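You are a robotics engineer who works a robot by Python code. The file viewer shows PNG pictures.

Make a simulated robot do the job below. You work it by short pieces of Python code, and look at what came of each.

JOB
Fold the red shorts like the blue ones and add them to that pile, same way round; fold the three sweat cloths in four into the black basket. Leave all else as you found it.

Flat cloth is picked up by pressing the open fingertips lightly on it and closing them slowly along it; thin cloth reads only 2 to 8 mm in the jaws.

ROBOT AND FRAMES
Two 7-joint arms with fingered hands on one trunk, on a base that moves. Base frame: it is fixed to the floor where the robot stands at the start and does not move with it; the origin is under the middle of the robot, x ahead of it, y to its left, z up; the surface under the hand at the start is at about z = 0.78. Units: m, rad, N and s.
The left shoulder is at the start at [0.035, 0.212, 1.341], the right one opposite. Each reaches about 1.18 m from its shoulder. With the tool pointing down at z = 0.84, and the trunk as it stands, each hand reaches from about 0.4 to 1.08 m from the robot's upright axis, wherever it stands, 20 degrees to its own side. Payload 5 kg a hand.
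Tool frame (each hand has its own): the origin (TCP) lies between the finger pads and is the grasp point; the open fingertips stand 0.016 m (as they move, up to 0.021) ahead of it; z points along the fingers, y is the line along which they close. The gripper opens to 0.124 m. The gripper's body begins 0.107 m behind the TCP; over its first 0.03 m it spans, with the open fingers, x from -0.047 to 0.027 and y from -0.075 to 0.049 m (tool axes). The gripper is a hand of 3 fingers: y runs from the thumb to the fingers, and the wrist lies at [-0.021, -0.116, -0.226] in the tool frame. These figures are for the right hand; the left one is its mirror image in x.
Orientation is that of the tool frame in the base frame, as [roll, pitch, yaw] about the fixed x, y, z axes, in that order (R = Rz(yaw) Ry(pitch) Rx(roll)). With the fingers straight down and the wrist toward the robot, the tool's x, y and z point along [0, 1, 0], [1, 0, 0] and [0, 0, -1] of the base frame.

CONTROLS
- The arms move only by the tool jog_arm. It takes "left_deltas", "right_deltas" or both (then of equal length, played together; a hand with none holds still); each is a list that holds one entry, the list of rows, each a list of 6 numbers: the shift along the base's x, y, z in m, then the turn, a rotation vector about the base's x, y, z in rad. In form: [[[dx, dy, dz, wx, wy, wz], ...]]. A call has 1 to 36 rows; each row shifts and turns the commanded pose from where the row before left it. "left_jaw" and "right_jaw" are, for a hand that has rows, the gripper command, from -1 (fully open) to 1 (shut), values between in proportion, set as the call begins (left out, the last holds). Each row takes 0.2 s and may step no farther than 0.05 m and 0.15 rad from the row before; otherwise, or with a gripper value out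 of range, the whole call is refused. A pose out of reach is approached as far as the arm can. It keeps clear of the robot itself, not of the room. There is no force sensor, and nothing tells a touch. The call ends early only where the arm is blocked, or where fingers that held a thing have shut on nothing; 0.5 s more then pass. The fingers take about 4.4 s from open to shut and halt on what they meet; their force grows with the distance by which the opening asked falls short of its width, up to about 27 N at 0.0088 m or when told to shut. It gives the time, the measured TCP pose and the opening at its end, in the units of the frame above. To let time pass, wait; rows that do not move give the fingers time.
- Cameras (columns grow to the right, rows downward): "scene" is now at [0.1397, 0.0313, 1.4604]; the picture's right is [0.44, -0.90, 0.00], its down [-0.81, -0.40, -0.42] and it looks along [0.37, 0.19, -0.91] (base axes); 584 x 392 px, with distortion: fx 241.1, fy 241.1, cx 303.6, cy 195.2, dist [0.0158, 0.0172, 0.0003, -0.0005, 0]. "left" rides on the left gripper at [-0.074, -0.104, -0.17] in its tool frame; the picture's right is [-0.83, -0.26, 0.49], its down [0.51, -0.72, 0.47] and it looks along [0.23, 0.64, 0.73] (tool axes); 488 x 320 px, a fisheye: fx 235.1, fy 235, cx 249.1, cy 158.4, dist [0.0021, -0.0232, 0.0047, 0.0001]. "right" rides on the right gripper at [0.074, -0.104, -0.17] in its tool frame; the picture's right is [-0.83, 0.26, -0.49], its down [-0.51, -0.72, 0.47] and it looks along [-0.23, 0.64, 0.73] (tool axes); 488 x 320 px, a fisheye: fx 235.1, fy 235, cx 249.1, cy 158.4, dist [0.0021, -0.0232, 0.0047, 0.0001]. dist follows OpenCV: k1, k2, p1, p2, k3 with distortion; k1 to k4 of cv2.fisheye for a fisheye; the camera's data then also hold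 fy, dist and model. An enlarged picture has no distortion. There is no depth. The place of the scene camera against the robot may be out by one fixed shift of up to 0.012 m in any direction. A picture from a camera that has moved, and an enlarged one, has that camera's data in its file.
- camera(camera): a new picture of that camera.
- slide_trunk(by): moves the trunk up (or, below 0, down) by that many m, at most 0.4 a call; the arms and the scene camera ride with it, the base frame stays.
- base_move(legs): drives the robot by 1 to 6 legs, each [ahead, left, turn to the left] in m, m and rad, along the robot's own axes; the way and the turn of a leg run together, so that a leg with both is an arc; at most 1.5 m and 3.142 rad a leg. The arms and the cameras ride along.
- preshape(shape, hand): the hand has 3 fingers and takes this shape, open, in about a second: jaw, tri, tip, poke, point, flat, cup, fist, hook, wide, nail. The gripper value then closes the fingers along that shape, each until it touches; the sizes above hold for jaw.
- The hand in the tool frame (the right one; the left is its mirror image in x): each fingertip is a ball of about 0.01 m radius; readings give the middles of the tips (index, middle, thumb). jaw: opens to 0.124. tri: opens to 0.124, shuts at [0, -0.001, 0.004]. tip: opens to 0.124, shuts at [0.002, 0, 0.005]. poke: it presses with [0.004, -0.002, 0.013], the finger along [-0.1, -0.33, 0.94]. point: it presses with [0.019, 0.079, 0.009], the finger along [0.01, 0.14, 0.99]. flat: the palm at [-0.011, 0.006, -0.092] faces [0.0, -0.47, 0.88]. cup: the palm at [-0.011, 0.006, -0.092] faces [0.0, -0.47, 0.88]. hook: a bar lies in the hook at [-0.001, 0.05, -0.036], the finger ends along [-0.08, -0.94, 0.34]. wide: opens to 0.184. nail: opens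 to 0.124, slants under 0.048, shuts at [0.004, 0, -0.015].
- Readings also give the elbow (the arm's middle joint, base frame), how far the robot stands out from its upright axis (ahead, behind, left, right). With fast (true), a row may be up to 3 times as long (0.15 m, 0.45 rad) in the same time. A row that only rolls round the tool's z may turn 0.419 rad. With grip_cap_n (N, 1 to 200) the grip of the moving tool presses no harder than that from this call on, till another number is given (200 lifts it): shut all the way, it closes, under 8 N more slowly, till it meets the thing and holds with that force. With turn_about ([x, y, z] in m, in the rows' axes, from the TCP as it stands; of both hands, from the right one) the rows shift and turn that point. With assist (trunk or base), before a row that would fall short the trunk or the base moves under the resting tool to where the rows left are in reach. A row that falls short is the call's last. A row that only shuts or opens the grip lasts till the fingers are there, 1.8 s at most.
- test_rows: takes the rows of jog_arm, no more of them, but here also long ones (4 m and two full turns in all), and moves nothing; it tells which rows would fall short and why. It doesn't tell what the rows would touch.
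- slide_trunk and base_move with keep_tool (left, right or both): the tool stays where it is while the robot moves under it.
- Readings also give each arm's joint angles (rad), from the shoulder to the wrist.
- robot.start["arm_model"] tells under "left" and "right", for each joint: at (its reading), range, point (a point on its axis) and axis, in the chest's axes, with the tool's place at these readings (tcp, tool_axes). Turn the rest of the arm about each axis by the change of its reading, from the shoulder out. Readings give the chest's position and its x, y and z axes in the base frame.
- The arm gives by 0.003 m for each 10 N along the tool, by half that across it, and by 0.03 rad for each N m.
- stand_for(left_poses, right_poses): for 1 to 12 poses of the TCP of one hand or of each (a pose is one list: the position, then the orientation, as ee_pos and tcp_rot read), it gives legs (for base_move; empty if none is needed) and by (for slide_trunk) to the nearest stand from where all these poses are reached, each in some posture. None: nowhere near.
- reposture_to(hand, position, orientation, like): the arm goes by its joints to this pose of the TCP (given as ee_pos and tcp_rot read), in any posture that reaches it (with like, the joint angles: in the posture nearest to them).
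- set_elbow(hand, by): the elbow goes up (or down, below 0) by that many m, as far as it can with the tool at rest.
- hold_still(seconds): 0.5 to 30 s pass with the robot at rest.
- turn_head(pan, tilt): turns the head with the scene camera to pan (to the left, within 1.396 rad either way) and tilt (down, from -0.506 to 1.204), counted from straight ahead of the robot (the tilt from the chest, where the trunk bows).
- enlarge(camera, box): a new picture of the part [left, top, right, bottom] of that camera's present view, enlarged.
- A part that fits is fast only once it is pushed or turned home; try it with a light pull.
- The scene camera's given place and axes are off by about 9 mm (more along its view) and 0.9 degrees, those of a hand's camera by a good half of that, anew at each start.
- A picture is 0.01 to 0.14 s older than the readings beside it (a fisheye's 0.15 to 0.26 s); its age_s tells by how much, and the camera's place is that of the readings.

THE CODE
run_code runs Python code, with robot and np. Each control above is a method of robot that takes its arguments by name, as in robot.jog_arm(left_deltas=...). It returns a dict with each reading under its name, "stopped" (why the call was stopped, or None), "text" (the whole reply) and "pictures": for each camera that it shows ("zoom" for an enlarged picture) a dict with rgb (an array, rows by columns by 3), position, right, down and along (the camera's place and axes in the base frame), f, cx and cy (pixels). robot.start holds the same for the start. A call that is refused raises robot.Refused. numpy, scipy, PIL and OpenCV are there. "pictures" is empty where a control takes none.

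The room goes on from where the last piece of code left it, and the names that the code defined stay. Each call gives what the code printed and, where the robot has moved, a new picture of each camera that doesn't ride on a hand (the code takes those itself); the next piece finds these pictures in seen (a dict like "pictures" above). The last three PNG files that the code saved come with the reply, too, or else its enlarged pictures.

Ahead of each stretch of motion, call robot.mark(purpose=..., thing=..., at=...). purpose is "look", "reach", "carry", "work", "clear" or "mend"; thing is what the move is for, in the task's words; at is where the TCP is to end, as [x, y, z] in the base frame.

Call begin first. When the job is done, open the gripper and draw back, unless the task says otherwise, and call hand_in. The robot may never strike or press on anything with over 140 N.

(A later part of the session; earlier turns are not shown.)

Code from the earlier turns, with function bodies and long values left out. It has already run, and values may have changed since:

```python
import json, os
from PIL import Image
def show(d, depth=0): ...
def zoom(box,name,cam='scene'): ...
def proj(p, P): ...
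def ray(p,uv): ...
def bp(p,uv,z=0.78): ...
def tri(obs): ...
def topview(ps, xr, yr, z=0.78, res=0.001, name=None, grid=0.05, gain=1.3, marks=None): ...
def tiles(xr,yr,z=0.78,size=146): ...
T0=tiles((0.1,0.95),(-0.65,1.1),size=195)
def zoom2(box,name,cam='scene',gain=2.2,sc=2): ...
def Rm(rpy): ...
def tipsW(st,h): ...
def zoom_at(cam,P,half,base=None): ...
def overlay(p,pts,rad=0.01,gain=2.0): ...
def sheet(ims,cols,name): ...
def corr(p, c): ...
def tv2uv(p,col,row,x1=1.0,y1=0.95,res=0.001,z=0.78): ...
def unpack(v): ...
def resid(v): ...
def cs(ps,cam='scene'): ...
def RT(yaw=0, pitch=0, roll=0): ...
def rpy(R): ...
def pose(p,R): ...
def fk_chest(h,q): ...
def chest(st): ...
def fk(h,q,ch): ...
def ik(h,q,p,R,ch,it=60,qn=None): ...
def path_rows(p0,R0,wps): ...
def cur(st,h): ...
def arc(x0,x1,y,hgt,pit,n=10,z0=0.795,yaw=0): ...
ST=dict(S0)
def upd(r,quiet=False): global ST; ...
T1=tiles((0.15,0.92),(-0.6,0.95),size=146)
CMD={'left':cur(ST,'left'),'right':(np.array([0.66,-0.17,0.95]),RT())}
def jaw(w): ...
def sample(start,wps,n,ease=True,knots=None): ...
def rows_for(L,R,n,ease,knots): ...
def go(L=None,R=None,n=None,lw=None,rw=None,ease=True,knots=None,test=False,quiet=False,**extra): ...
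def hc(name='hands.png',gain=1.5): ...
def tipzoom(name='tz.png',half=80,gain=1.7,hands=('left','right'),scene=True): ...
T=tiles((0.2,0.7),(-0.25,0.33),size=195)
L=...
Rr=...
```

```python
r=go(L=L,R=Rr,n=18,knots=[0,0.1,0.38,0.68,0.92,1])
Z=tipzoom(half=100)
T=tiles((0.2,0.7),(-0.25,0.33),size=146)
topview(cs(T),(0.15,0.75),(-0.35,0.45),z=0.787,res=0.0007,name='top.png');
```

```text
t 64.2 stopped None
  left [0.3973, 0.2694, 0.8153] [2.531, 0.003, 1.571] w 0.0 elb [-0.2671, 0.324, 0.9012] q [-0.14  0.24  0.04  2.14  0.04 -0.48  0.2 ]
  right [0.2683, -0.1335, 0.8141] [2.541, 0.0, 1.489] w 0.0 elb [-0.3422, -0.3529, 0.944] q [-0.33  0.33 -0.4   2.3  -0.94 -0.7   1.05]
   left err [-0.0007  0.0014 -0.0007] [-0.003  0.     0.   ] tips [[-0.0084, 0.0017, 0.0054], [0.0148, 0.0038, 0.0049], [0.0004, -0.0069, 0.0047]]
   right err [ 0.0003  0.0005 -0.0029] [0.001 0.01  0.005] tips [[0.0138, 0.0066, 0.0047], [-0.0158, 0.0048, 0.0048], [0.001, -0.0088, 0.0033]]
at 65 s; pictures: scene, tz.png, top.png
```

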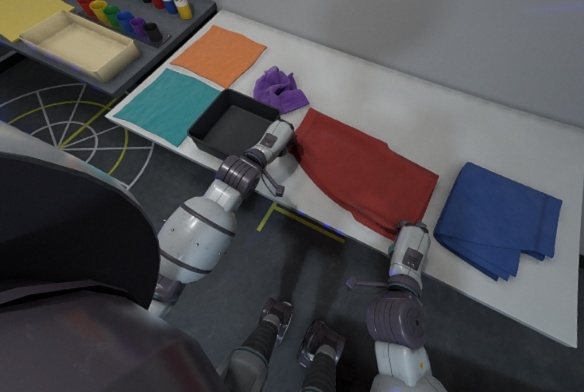

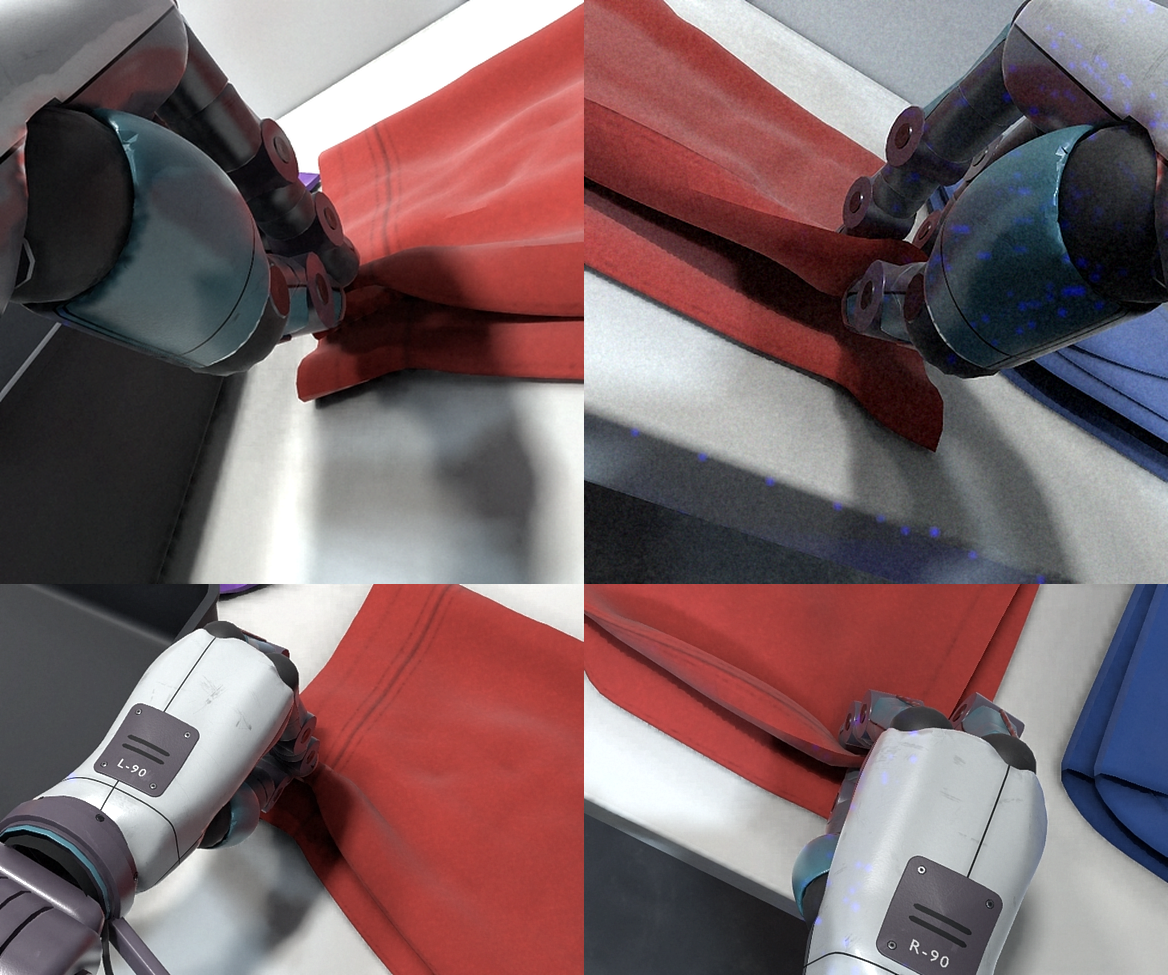

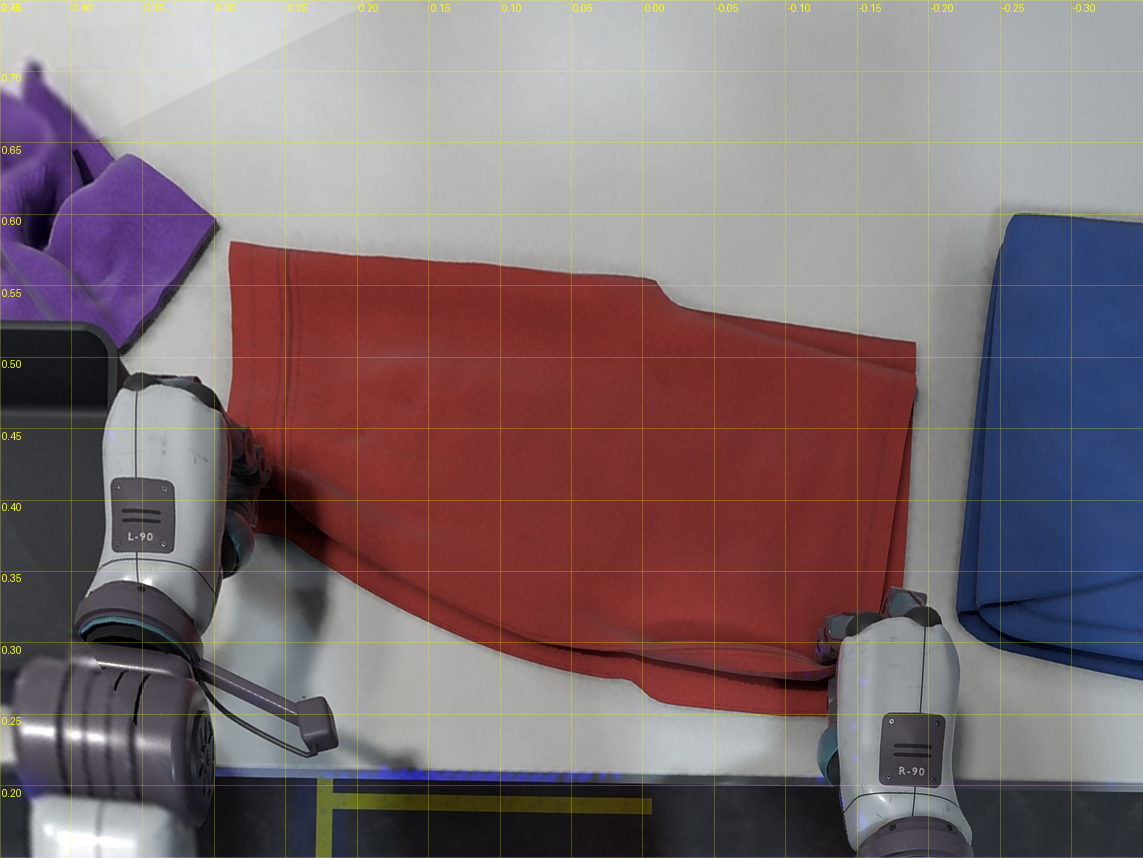

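```python
robot.mark(purpose='clear',thing='red shorts',at=[0.245,-0.134,0.87])
r=go(L=[([0.392,0.268,0.819],RT(0,35))],R=[([0.262,-0.134,0.821],RT(-5,35))],n=5,lw=0.035,rw=0.035,ease=False,quiet=True)
r=go(L=[([0.365,0.268,0.828],RT(0,32)),([0.36,0.27,0.885],RT(-10,15))],R=[([0.238,-0.134,0.829],RT(-5,32)),([0.275,-0.125,0.875],RT(5,18))],n=8)
T=tiles((0.2,0.7),(-0.25,0.33),size=146)
topview(cs(T),(0.15,0.75),(-0.35,0.45),z=0.787,res=0.0007,name='top.png');
H=hc()
```

```text
t 68.0 stopped None
  left [0.3598, 0.2711, 0.8844] [2.88, 0.0, 1.395] w 0.0327 elb [-0.2039, 0.4619, 0.9419] q [-0.04  0.55  0.02  2.34  0.38 -1.05  0.22]
  right [0.2748, -0.1249, 0.872] [2.836, -0.002, 1.657] w 0.0375 elb [-0.224, -0.4399, 0.935] q [-0.08  0.53 -0.45  2.49 -0.26 -1.14  0.68]
   left err [-0.0002  0.0011 -0.0006] [ 0.     0.    -0.001] tips [[-0.009, 0.027, 0.0049], [0.0167, 0.0268, 0.0046], [-0.0002, -0.0292, 0.0044]]
   right err [-0.0002  0.0001 -0.003 ] [ 0.001  0.009 -0.001] tips [[0.008, 0.0279, 0.005], [-0.0156, 0.0279, 0.0041], [-0.0002, -0.0299, 0.0028]]
at 68 s; pictures: scene, top.png, hands.png
```

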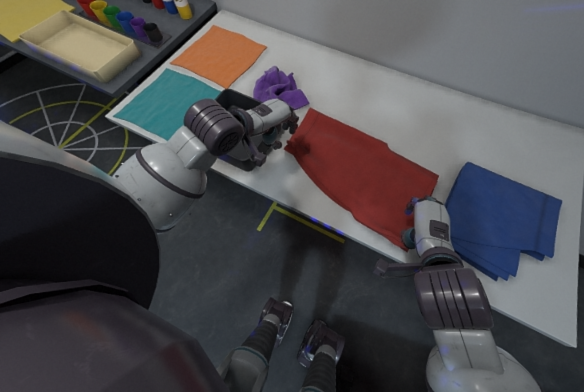

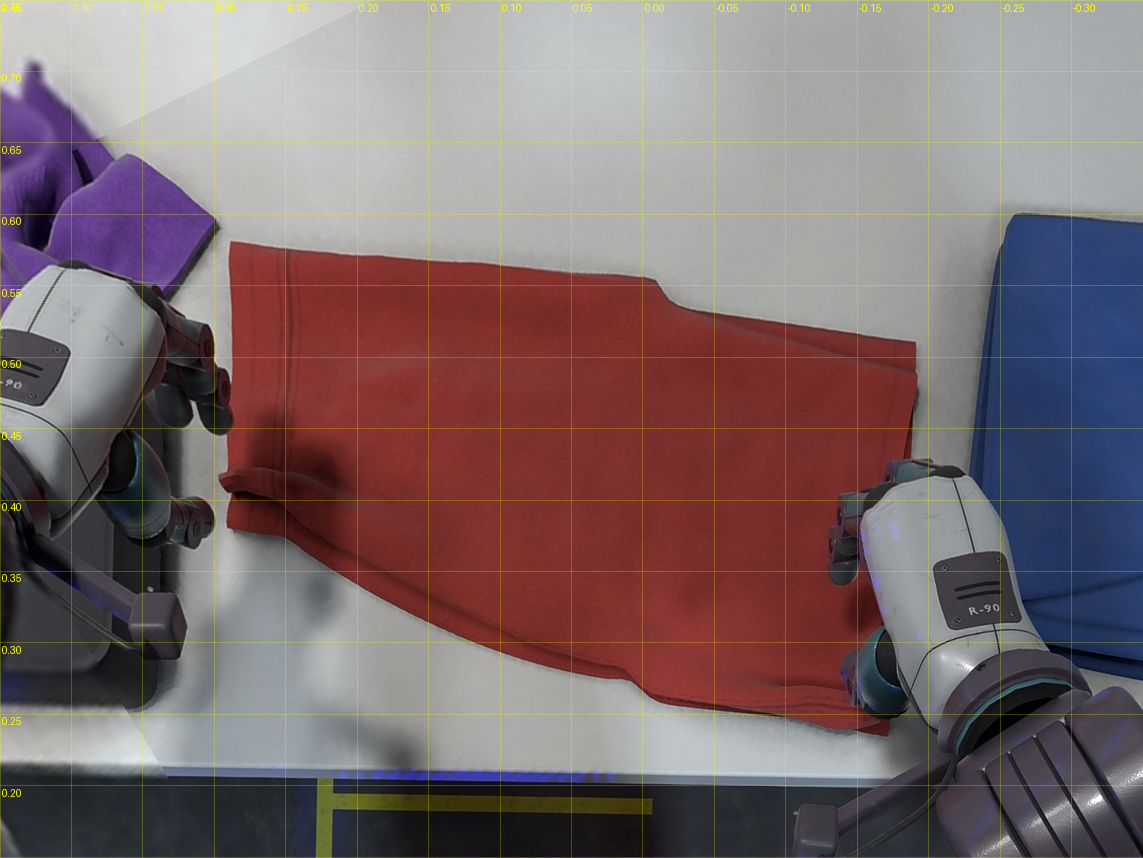

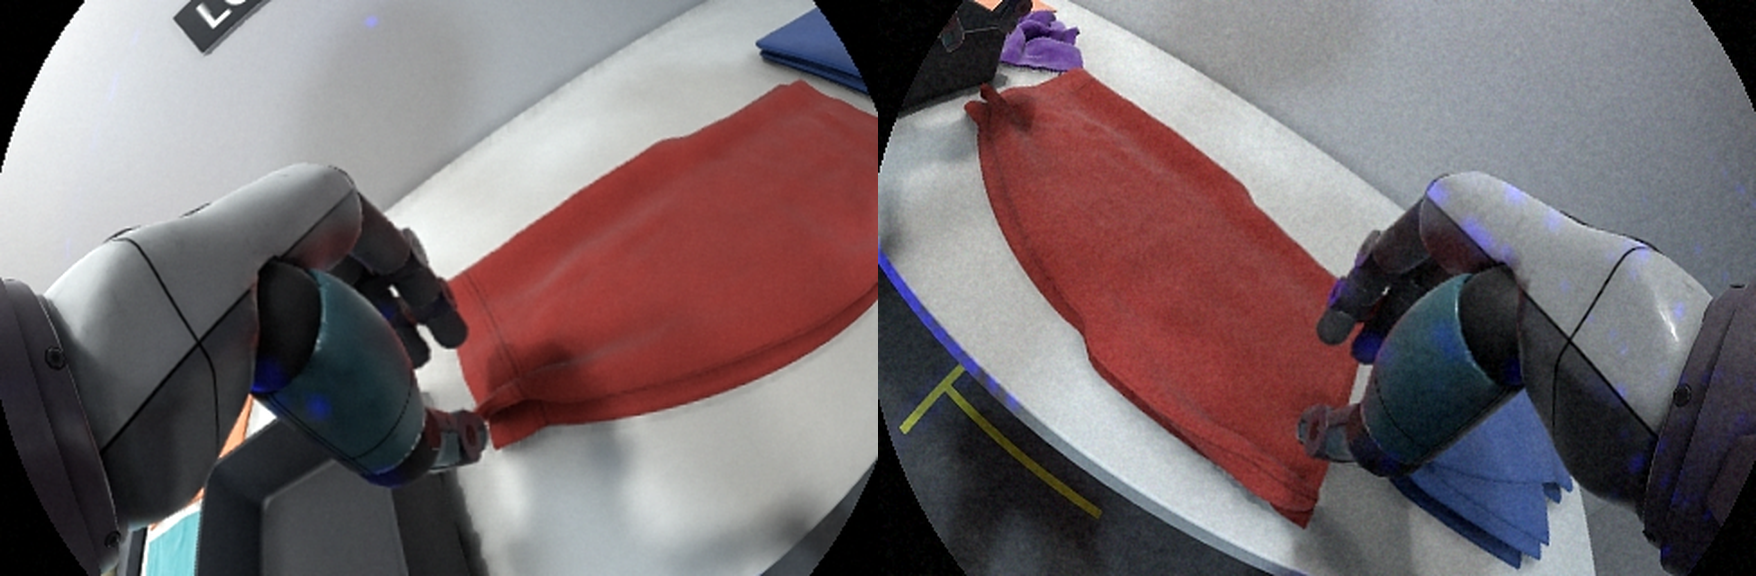

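```python
pr=cs(zoom_at('right',np.array([0.42,-0.38,0.80]),70),'right')
Image.fromarray(np.clip(pr['rgb']*2.2,0,255).astype(np.uint8)).resize((976,976),Image.LANCZOS).save('c.png')
topview(cs(T0),(0.22,0.64),(-0.58,-0.16),z=0.805,res=0.0005,name='a.png',grid=0.02,gain=2.2)
topview(cs(T1),(0.22,0.64),(-0.58,-0.16),z=0.805,res=0.0005,name='b.png',grid=0.02,gain=2.2)
sheet([Image.open('a.png'),Image.open('b.png')],2,'a.png'); os.remove('b.png')
```

```text
at 68 s; pictures: c.png, a.png
```

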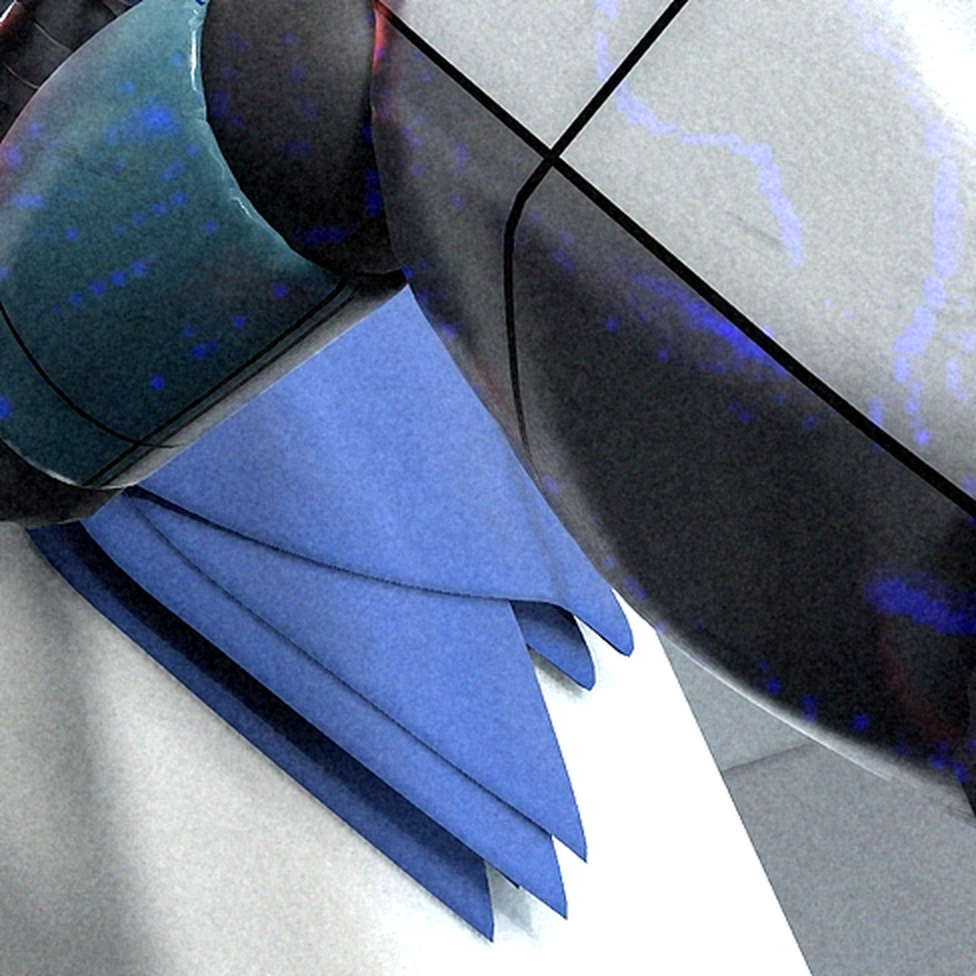

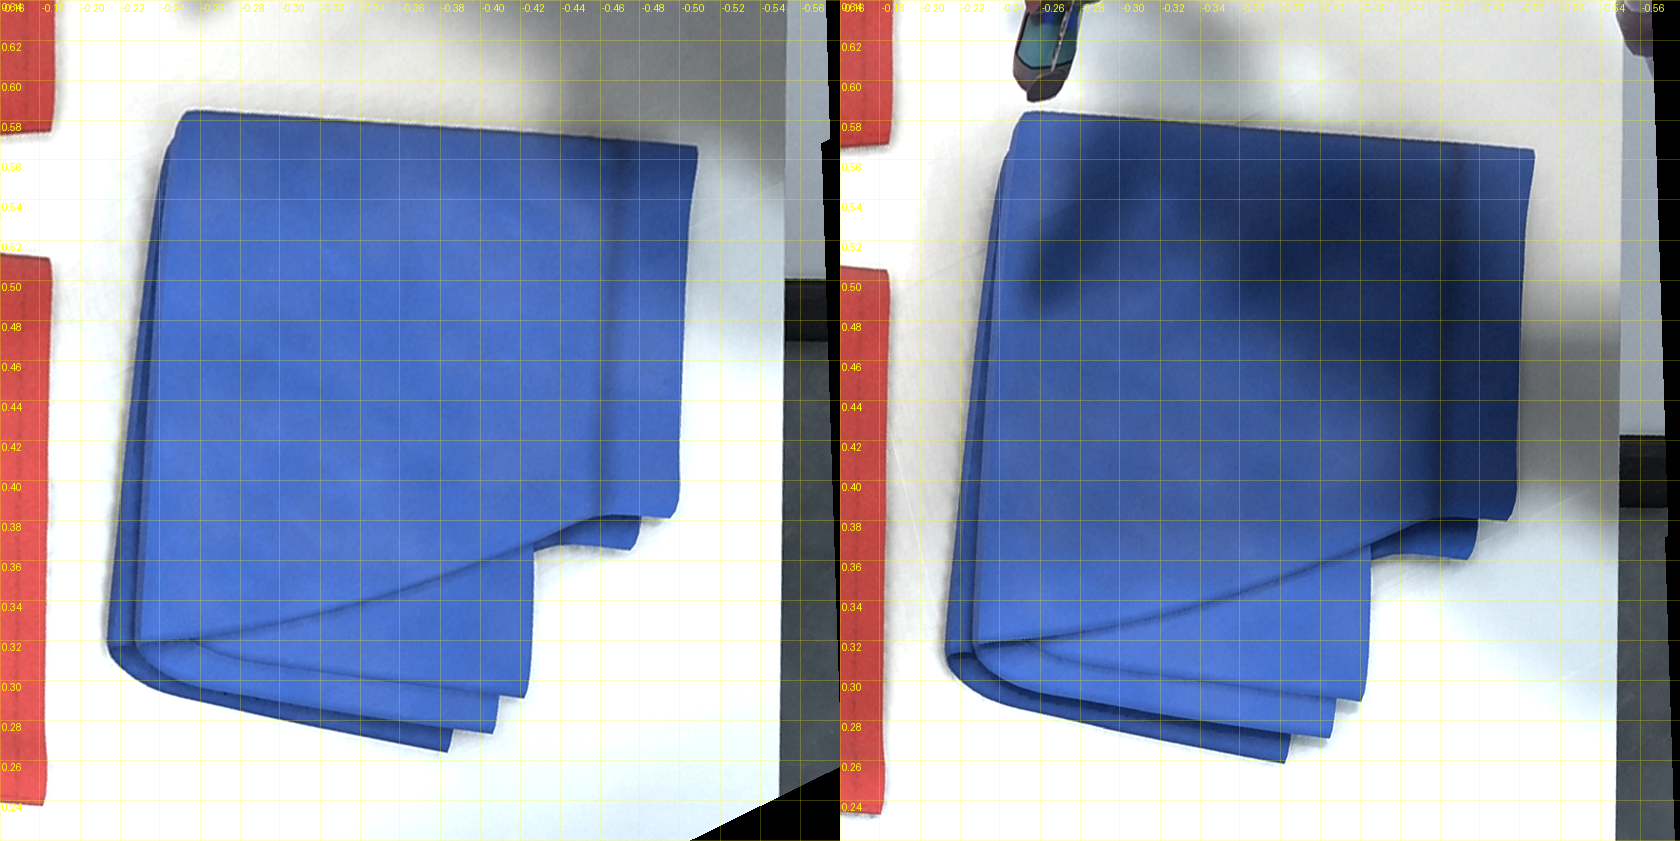

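```python
def RY(yaw,pitch=0,roll=0): return RT(yaw,pitch,roll)
def armpts(h,p,R,q=None):
    q,e,pts=ik(h,ST[h+'_joint angles'] if q is None else q,np.asarray(p,float),R,chest(ST)); return q,e,pts
L=[([0.42,0.10,0.89],RT(-32,4)),([0.455,-0.11,0.865],RT(-55,-2)),([0.46,-0.167,0.828],RT(-60,-3))]
Rr=[([0.285,-0.135,0.872],RT(25,10)),([0.28,-0.143,0.855],RT(52,5)),([0.272,-0.146,0.828],RT(60,3))]
for h,W in [('left',L),('right',Rr)]:
    q=None
    for p,R in sample(CMD[h],W,8,knots=[0,0.4,0.8,1]):
        q,e,pts=armpts(h,p,R,q)
    print(h,q,e,pts[3],pts[5])
go(L=L,R=Rr,n=16,knots=[0,0.4,0.8,1],test=True)
```

```text
left [ 0.7701  0.1259 -0.7896  1.6733  0.5694 -1.343  -0.1754] 1.2290819169486113e-06 [0.1385 0.2466 0.9352] [ 0.4266 -0.0664  1.0593]
right [ 0.3945  1.0286 -0.711   2.2732  0.8999 -0.8585 -0.1335] 1.2875476135820666e-06 [-0.0522 -0.6096  1.08  ] [ 0.2268 -0.2671  1.0471]
TEST 0.049 0.099 every row is in reach
left fingertips at the last pose, as now bent (base frame): [[0.465, -0.193, 0.821], [0.487, -0.181, 0.821], [0.445, -0.14, 0.825]]
right fingertips at the last pose, as now bent (base frame): [[0.279, -0.117, 0.822], [0.299, -0.129, 0.823], [0.258, -0.17, 0.821]]
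at 68 s; pictures: scene
```

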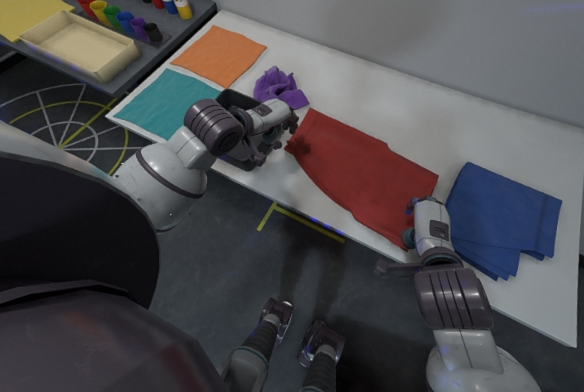

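```python
robot.mark(purpose='reach',thing='red shorts',at=[0.46,-0.167,0.828])
r=go(L=L,R=Rr,n=18,knots=[0,0.4,0.8,1],lw=0.042,rw=0.042)
Z=tipzoom(half=90)
def handtop(name='a.png',z=0.786,half=0.08,hands=('left','right'),zh=90,gain=1.8):
    ims=[]
    for h in hands:
        c=tipsW(ST,h).mean(0); c0=c.copy(); c0[2]=z
        p=cs(zoom_at(h,(c+c0)/2,zh),h); cx,cy=np.round(c[:2],2)
        topview(p,(cx-half,cx+half),(cy-half,cy+half),z=z,res=half/300,name='_t.png',grid=0.02,marks=tipsW(ST,h),gain=gain)
        ims.append(Image.open('_t.png').copy())
    os.remove('_t.png'); sheet(ims,len(ims),name)
handtop()
```

```text
t 72.0 stopped None
  left [0.4594, -0.1655, 0.8275] [-3.088, 0.002, 0.529] w 0.0402 elb [0.158, 0.2702, 0.9502] q [ 0.83  0.18 -0.87  1.68  0.62 -1.3  -0.1 ]
  right [0.2724, -0.1455, 0.8249] [3.1, -0.005, 2.616] w 0.042 elb [-0.0541, -0.605, 1.072] q [ 0.38  1.01 -0.69  2.27  0.9  -0.88 -0.14]
   left err [-0.0006  0.0015 -0.0005] [0.    0.002 0.005] tips [[-0.0092, 0.0314, 0.0051], [0.0151, 0.0305, 0.005], [0.0001, -0.0316, 0.0036]]
   right err [ 0.0004  0.0005 -0.0031] [-0.007  0.01  -0.002] tips [[0.0079, 0.03, 0.005], [-0.0148, 0.0313, 0.0035], [-0.0006, -0.0322, 0.0019]]
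at 72 s; pictures: scene, tz.png, a.png
```

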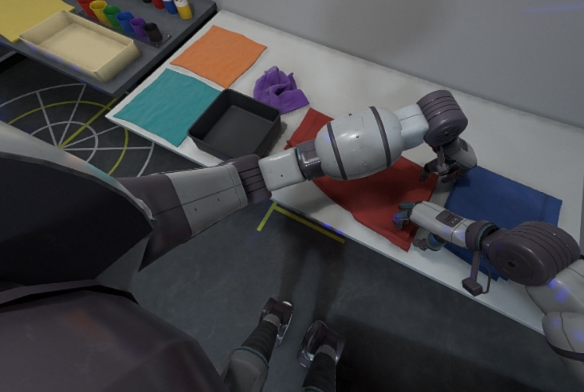

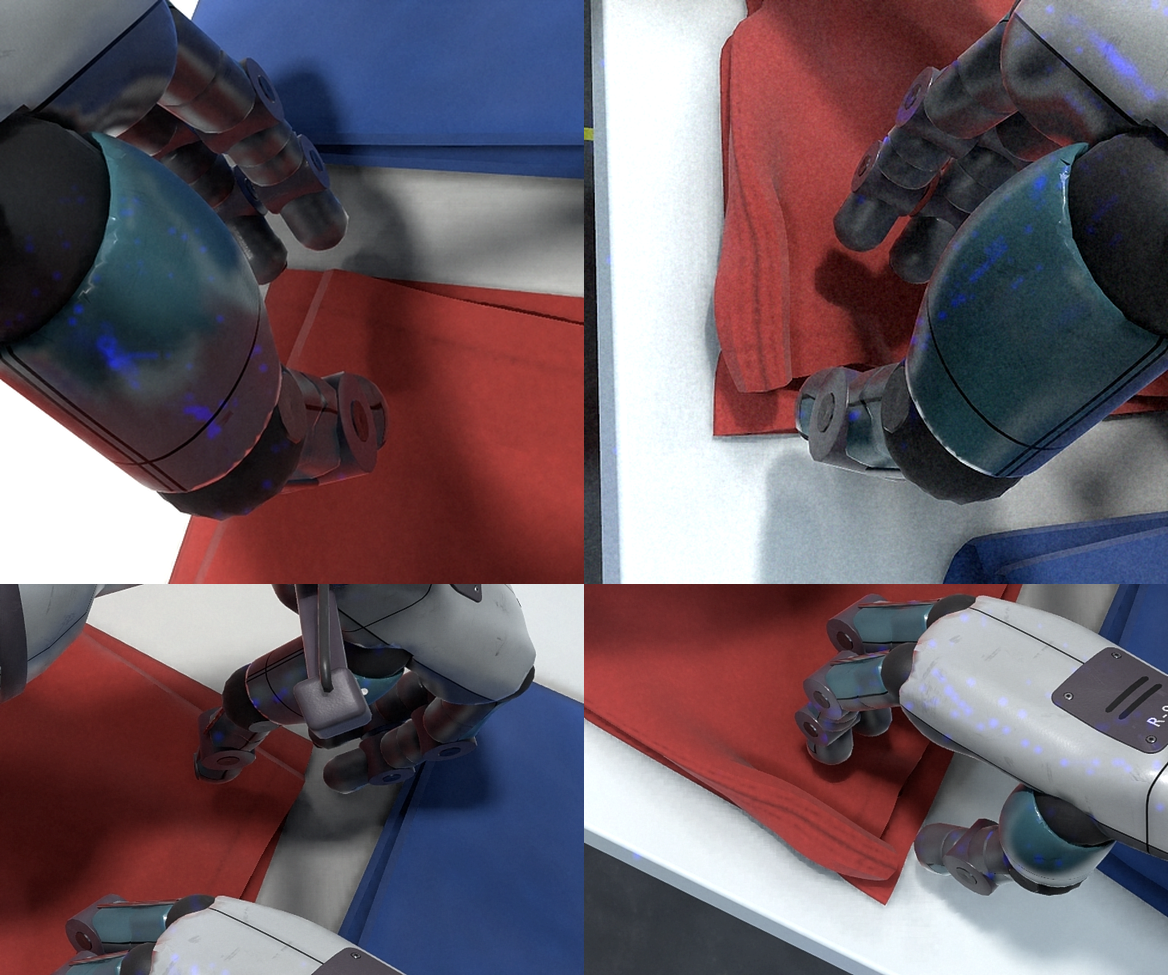

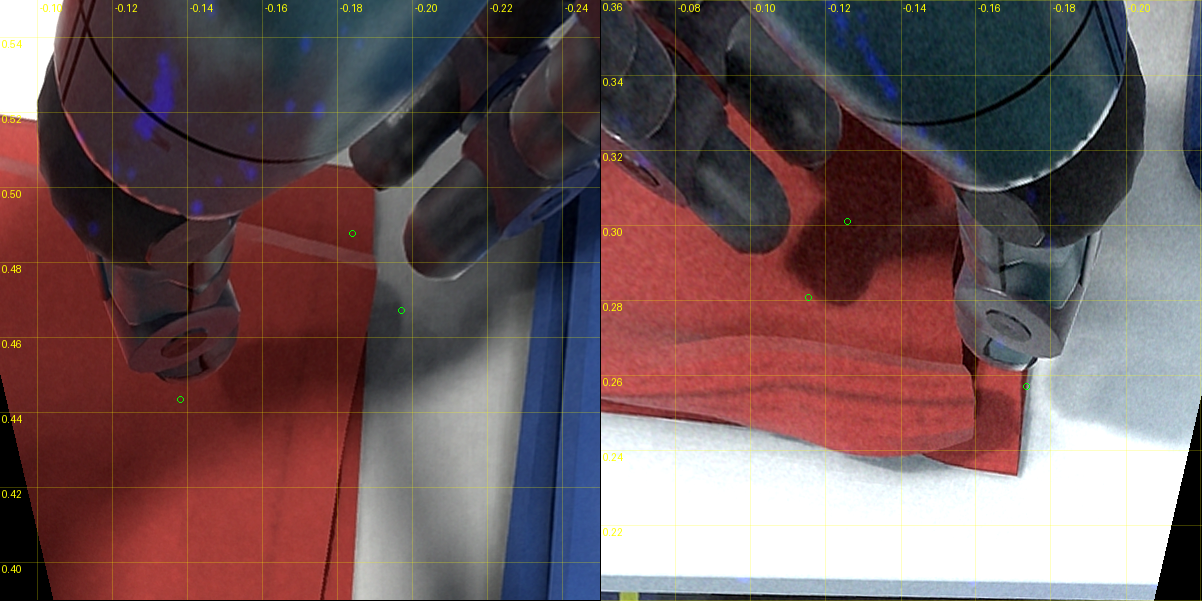

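```python
robot.mark(purpose='reach',thing='red shorts',at=[0.462,-0.156,0.794])
r=go(L=[([0.462,-0.158,0.812],RT(-72,-3)),([0.462,-0.157,0.7935],RT(-75,-3))],R=[([0.286,-0.141,0.815],RT(76,3)),([0.288,-0.140,0.7965],RT(80,3))],n=7)
Z=tipzoom(half=70)
```

```text
t 73.9 stopped None
  left [0.4619, -0.1565, 0.7965] [-3.093, -0.005, 0.26] w 0.0408 elb [0.1699, 0.2821, 0.9609] q [ 0.86  0.21 -0.9   1.57  0.82 -1.24 -0.42]
  right [0.2881, -0.1393, 0.7978] [3.105, 0.004, 2.967] w 0.0429 elb [-0.0099, -0.5902, 1.0662] q [ 0.54  0.97 -0.81  2.11  1.23 -0.94 -0.64]
   left err [-0.0001  0.0005  0.003 ] [-0.002 -0.006 -0.002] tips [[-0.009, 0.0299, 0.0046], [0.0159, 0.0303, 0.004], [0.0001, -0.0316, 0.0036]]
   right err [0.0001 0.0007 0.0013] [-0.016 -0.001 -0.   ] tips [[0.0079, 0.03, 0.005], [-0.0142, 0.0293, 0.0039], [0.0009, -0.032, 0.0024]]
at 74 s; pictures: scene, tz.png
```

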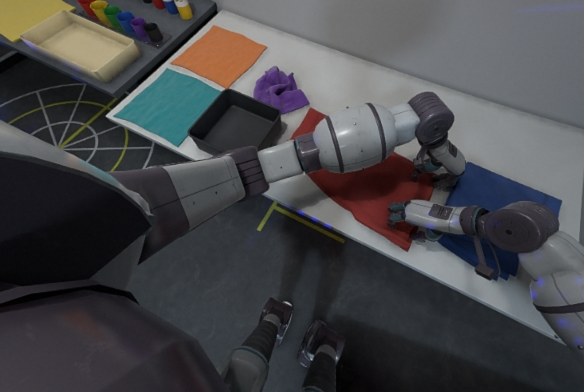

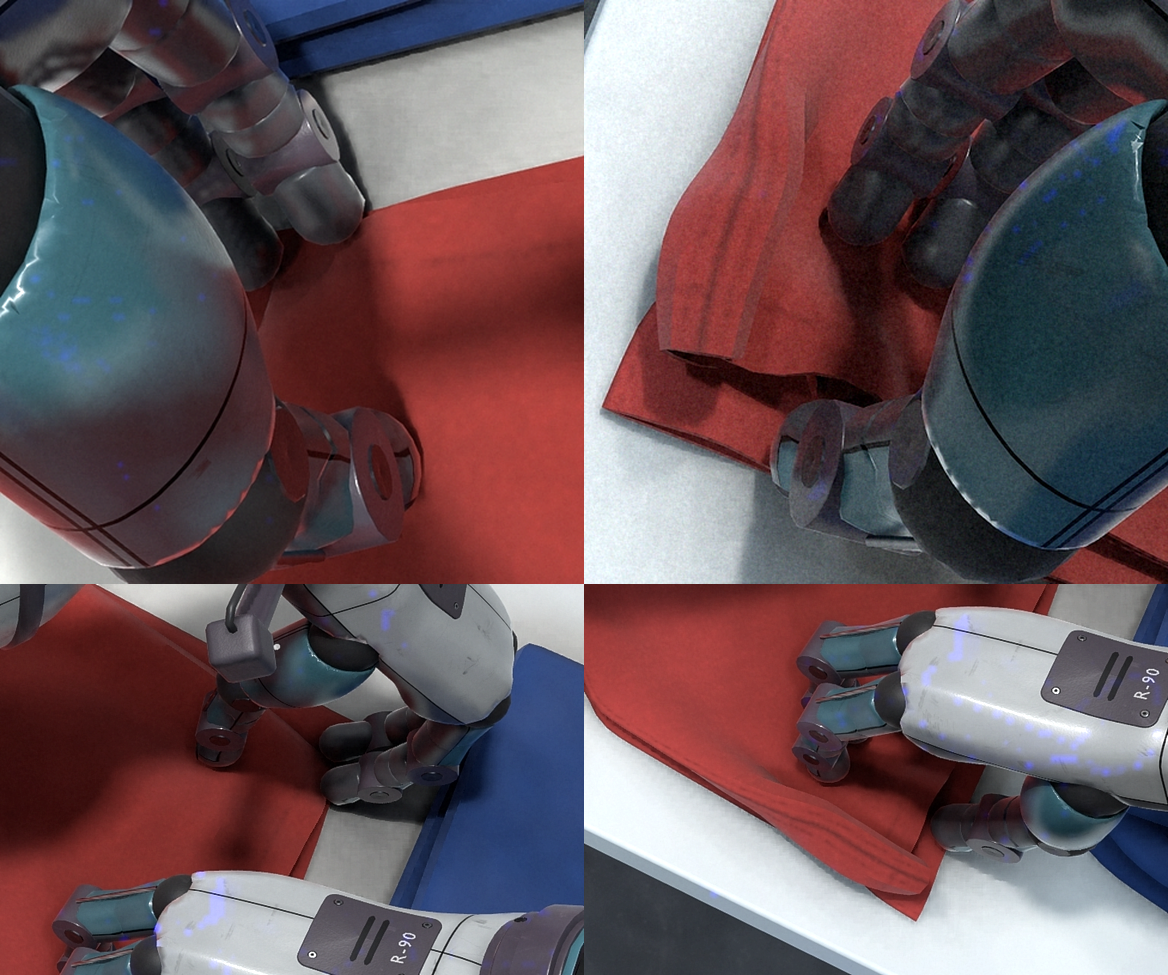

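```python
robot.mark(purpose='carry',thing='red shorts',at=[0.468,-0.165,0.86])
r=go(L=[([0.462,-0.157,0.794],RT(-75,-1))],R=[([0.288,-0.140,0.797],RT(80,2))],n=8,lw=0,rw=0)
Z=tipzoom('a.png',half=70)
r=go(L=[([0.463,-0.155,0.82],RT(-75,0)),([0.468,-0.160,0.862],RT(-75,0))],R=[([0.289,-0.138,0.823],RT(80,0)),([0.294,-0.143,0.865],RT(80,0))],n=6)
Z=tipzoom('b.png',half=100)
```

```text
t 76.0 stopped None
  left [0.4613, -0.1553, 0.7967] [-3.121, -0.003, 0.258] w 0.0 elb [0.165, 0.2869, 0.958] q [ 0.85  0.22 -0.9   1.58  0.84 -1.22 -0.44]
  right [0.2894, -0.138, 0.7981] [3.112, 0.004, 2.972] w 0.0042 elb [-0.0069, -0.5891, 1.0641] q [ 0.55  0.96 -0.82  2.11  1.22 -0.95 -0.64]
   left err [-0.0007  0.0017  0.0027] [ 0.004 -0.002 -0.004] tips [[-0.0084, 0.0106, 0.0064], [0.0167, 0.0074, 0.0047], [-0.0011, -0.0163, 0.0052]]
   right err [0.0014 0.002  0.0011] [-0.006 -0.003  0.005] tips [[0.0086, 0.0142, 0.0048], [-0.0169, 0.0101, 0.0067], [0.0, -0.0174, 0.0039]]
t 78.4 stopped None
  left [0.4673, -0.1588, 0.8611] [-3.14, 0.0, 0.256] w 0.0 elb [0.1851, 0.287, 0.973] q [ 0.9   0.22 -0.86  1.66  0.87 -1.3  -0.38]
  right [0.2945, -0.1416, 0.8622] [-3.138, -0.002, 2.967] w 0.003 elb [0.0099, -0.5981, 1.0839] q [ 0.62  0.99 -0.78  2.2   1.24 -1.06 -0.53]
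   left err [-0.0007  0.0012 -0.0009] [ 0.002  0.    -0.006] tips [[-0.0063, 0.0059, 0.0051], [0.0152, 0.0033, 0.0037], [-0.0003, -0.0129, 0.0038]]
   right err [ 0.0005  0.0014 -0.0028] [-0.003  0.003 -0.   ] tips [[0.0098, 0.0113, 0.0042], [-0.015, 0.009, 0.0049], [0.0005, -0.0097, 0.0033]]
at 79 s; pictures: scene, a.png, b.png
```

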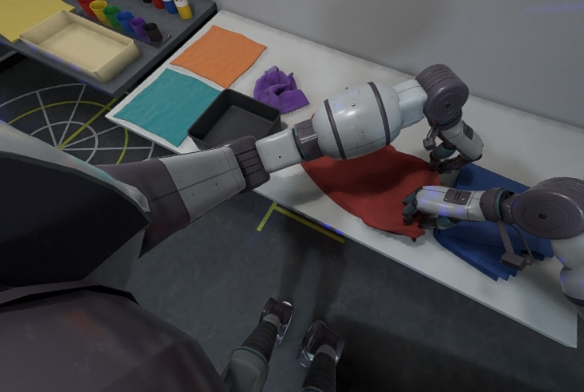

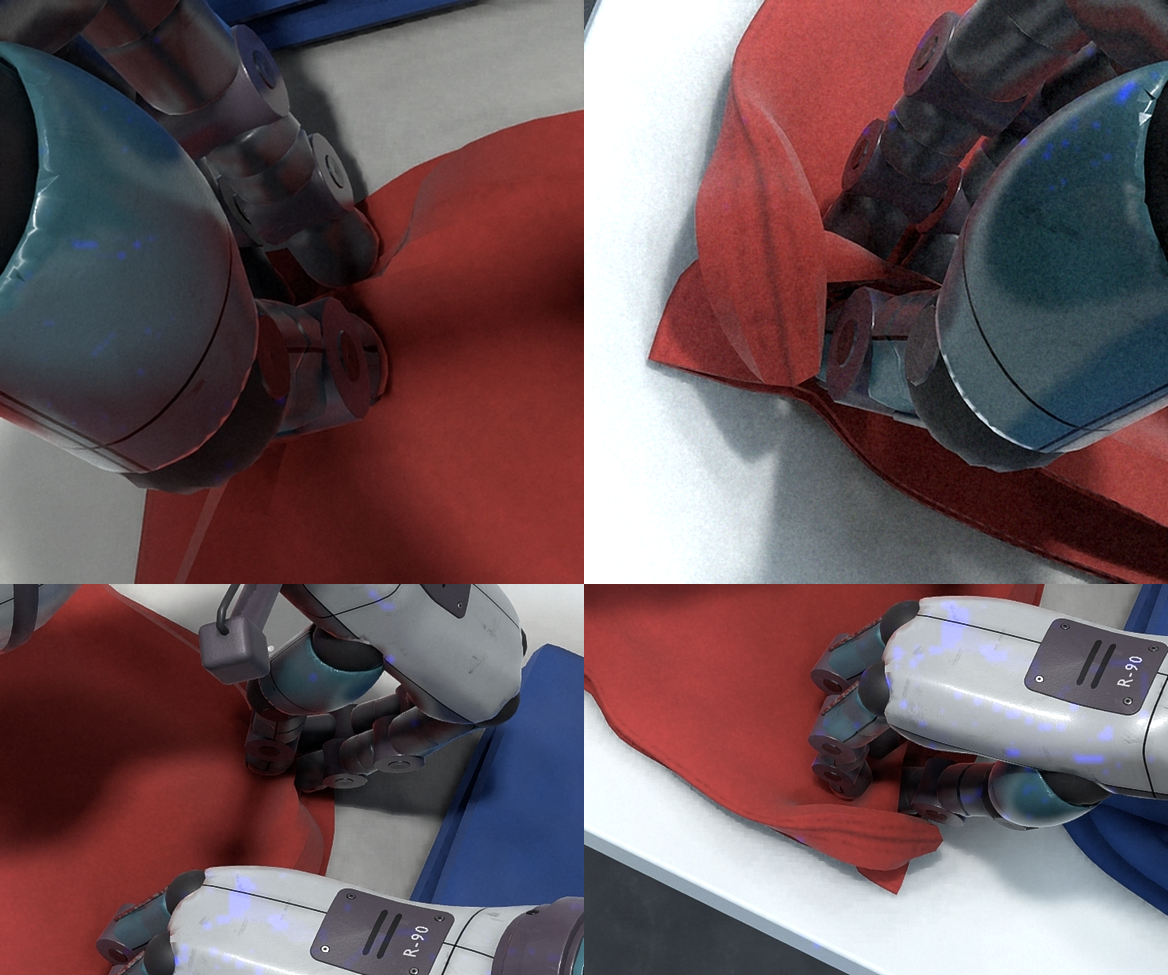

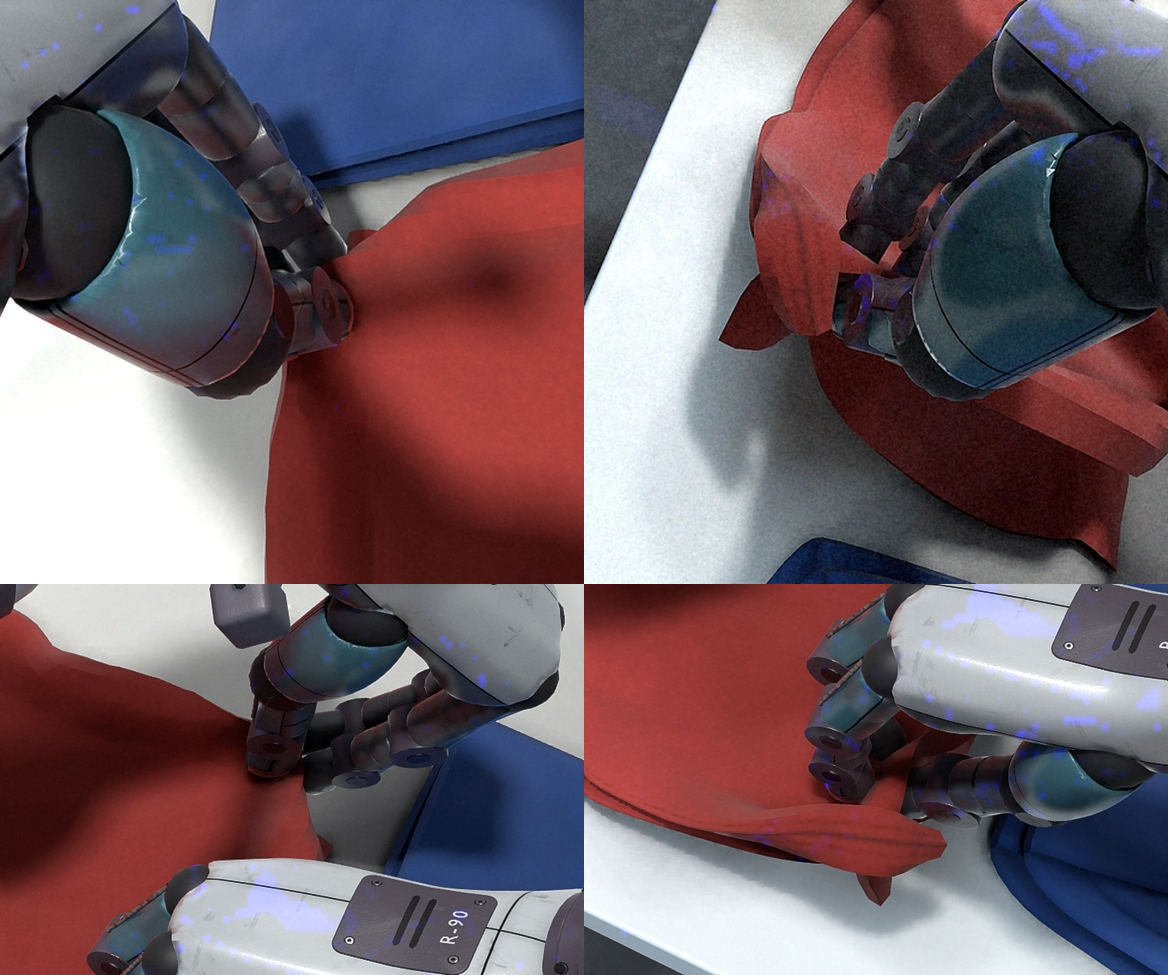

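```python
H=hc(gain=2.0)
pr=cs(zoom_at('right',np.array([0.44,-0.17,0.82]),60),'right')
Image.fromarray(np.clip(pr['rgb']*2.5,0,255).astype(np.uint8)).resize((976,976),Image.LANCZOS).save('c.png')
print(proj(pr,np.array([[0.507,-0.19,0.782],[0.467,-0.159,0.857]]))*2)
```

```text
[[504.6684 586.6581]
 [655.3055 370.2513]]
at 79 s; pictures: hands.png, c.png
```

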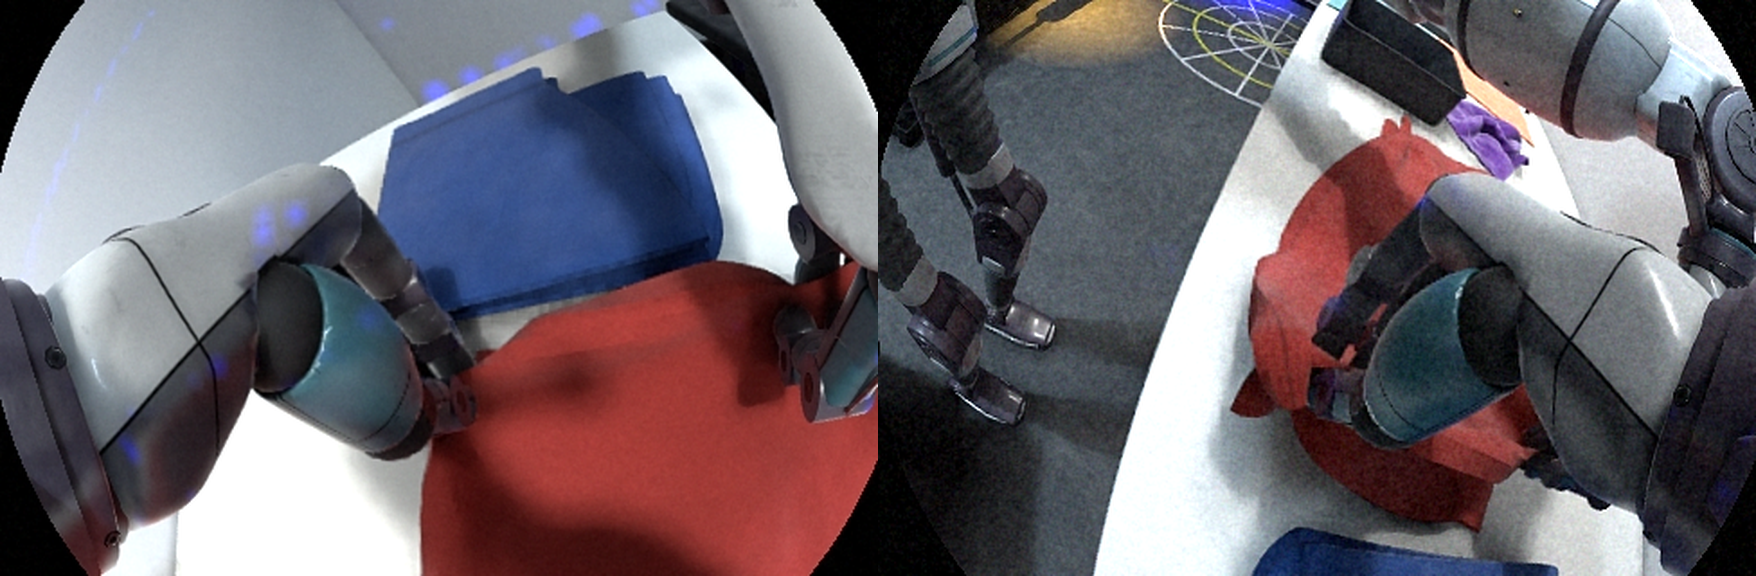

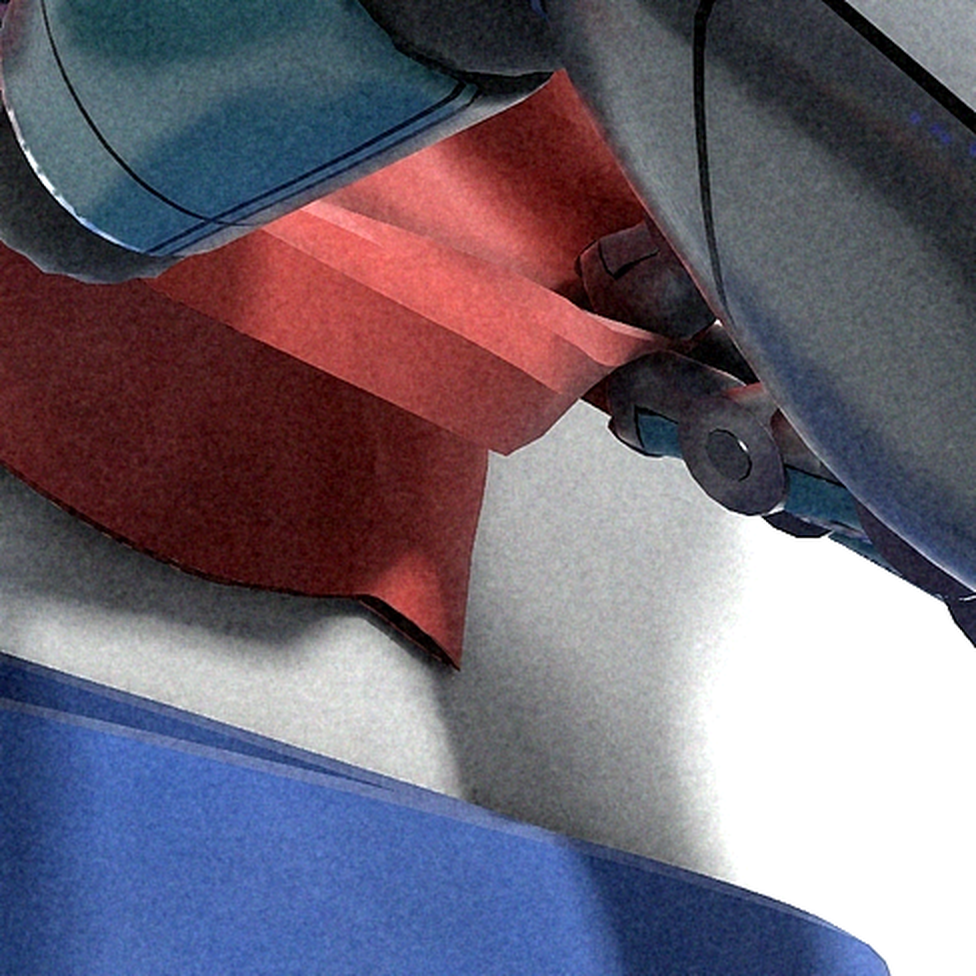

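```python
robot.mark(purpose='mend',thing='red shorts',at=[0.465,-0.15,0.83])
r=go(L=[([0.461,-0.160,0.82],RT(-75,0)),([0.459,-0.158,0.802],RT(-75,0))],R=[([0.291,-0.142,0.825],RT(80,0)),([0.290,-0.141,0.809],RT(80,0))],n=5,quiet=True)
r=go(L=[([0.459,-0.158,0.802],RT(-75,0))],n=4,lw=0.044,quiet=True)
r=go(L=[([0.461,-0.156,0.825],RT(-70,0)),([0.468,-0.146,0.832],RT(-48,-2))],n=6)
Z=tipzoom(half=90,hands=('left',))
handtop(hands=('left',))
pr=cs(zoom_at('right',np.array([0.44,-0.17,0.80]),60),'right')
Image.fromarray(np.clip(pr['rgb']*2.5,0,255).astype(np.uint8)).resize((976,976),Image.LANCZOS).save('c.png')
```

```text
t 83.6 stopped None
  left [0.4679, -0.1448, 0.8323] [-3.11, 0.0, 0.731] w 0.0456 elb [0.1381, 0.2759, 0.9379] q [ 0.77  0.19 -0.83  1.74  0.48 -1.31  0.07]
  right [0.2902, -0.1402, 0.8062] [-3.13, 0.002, 2.967] w 0.0 elb [-0.0001, -0.5871, 1.0649] q [ 0.57  0.96 -0.82  2.13  1.18 -1.   -0.59]
   left err [-0.0001  0.0012  0.0003] [-0.002 -0.002 -0.002] tips [[-0.0096, 0.0325, 0.0057], [0.0152, 0.0321, 0.0057], [0.0, -0.0338, 0.0034]]
at 84 s; pictures: scene, tz.png, a.png, c.png
```

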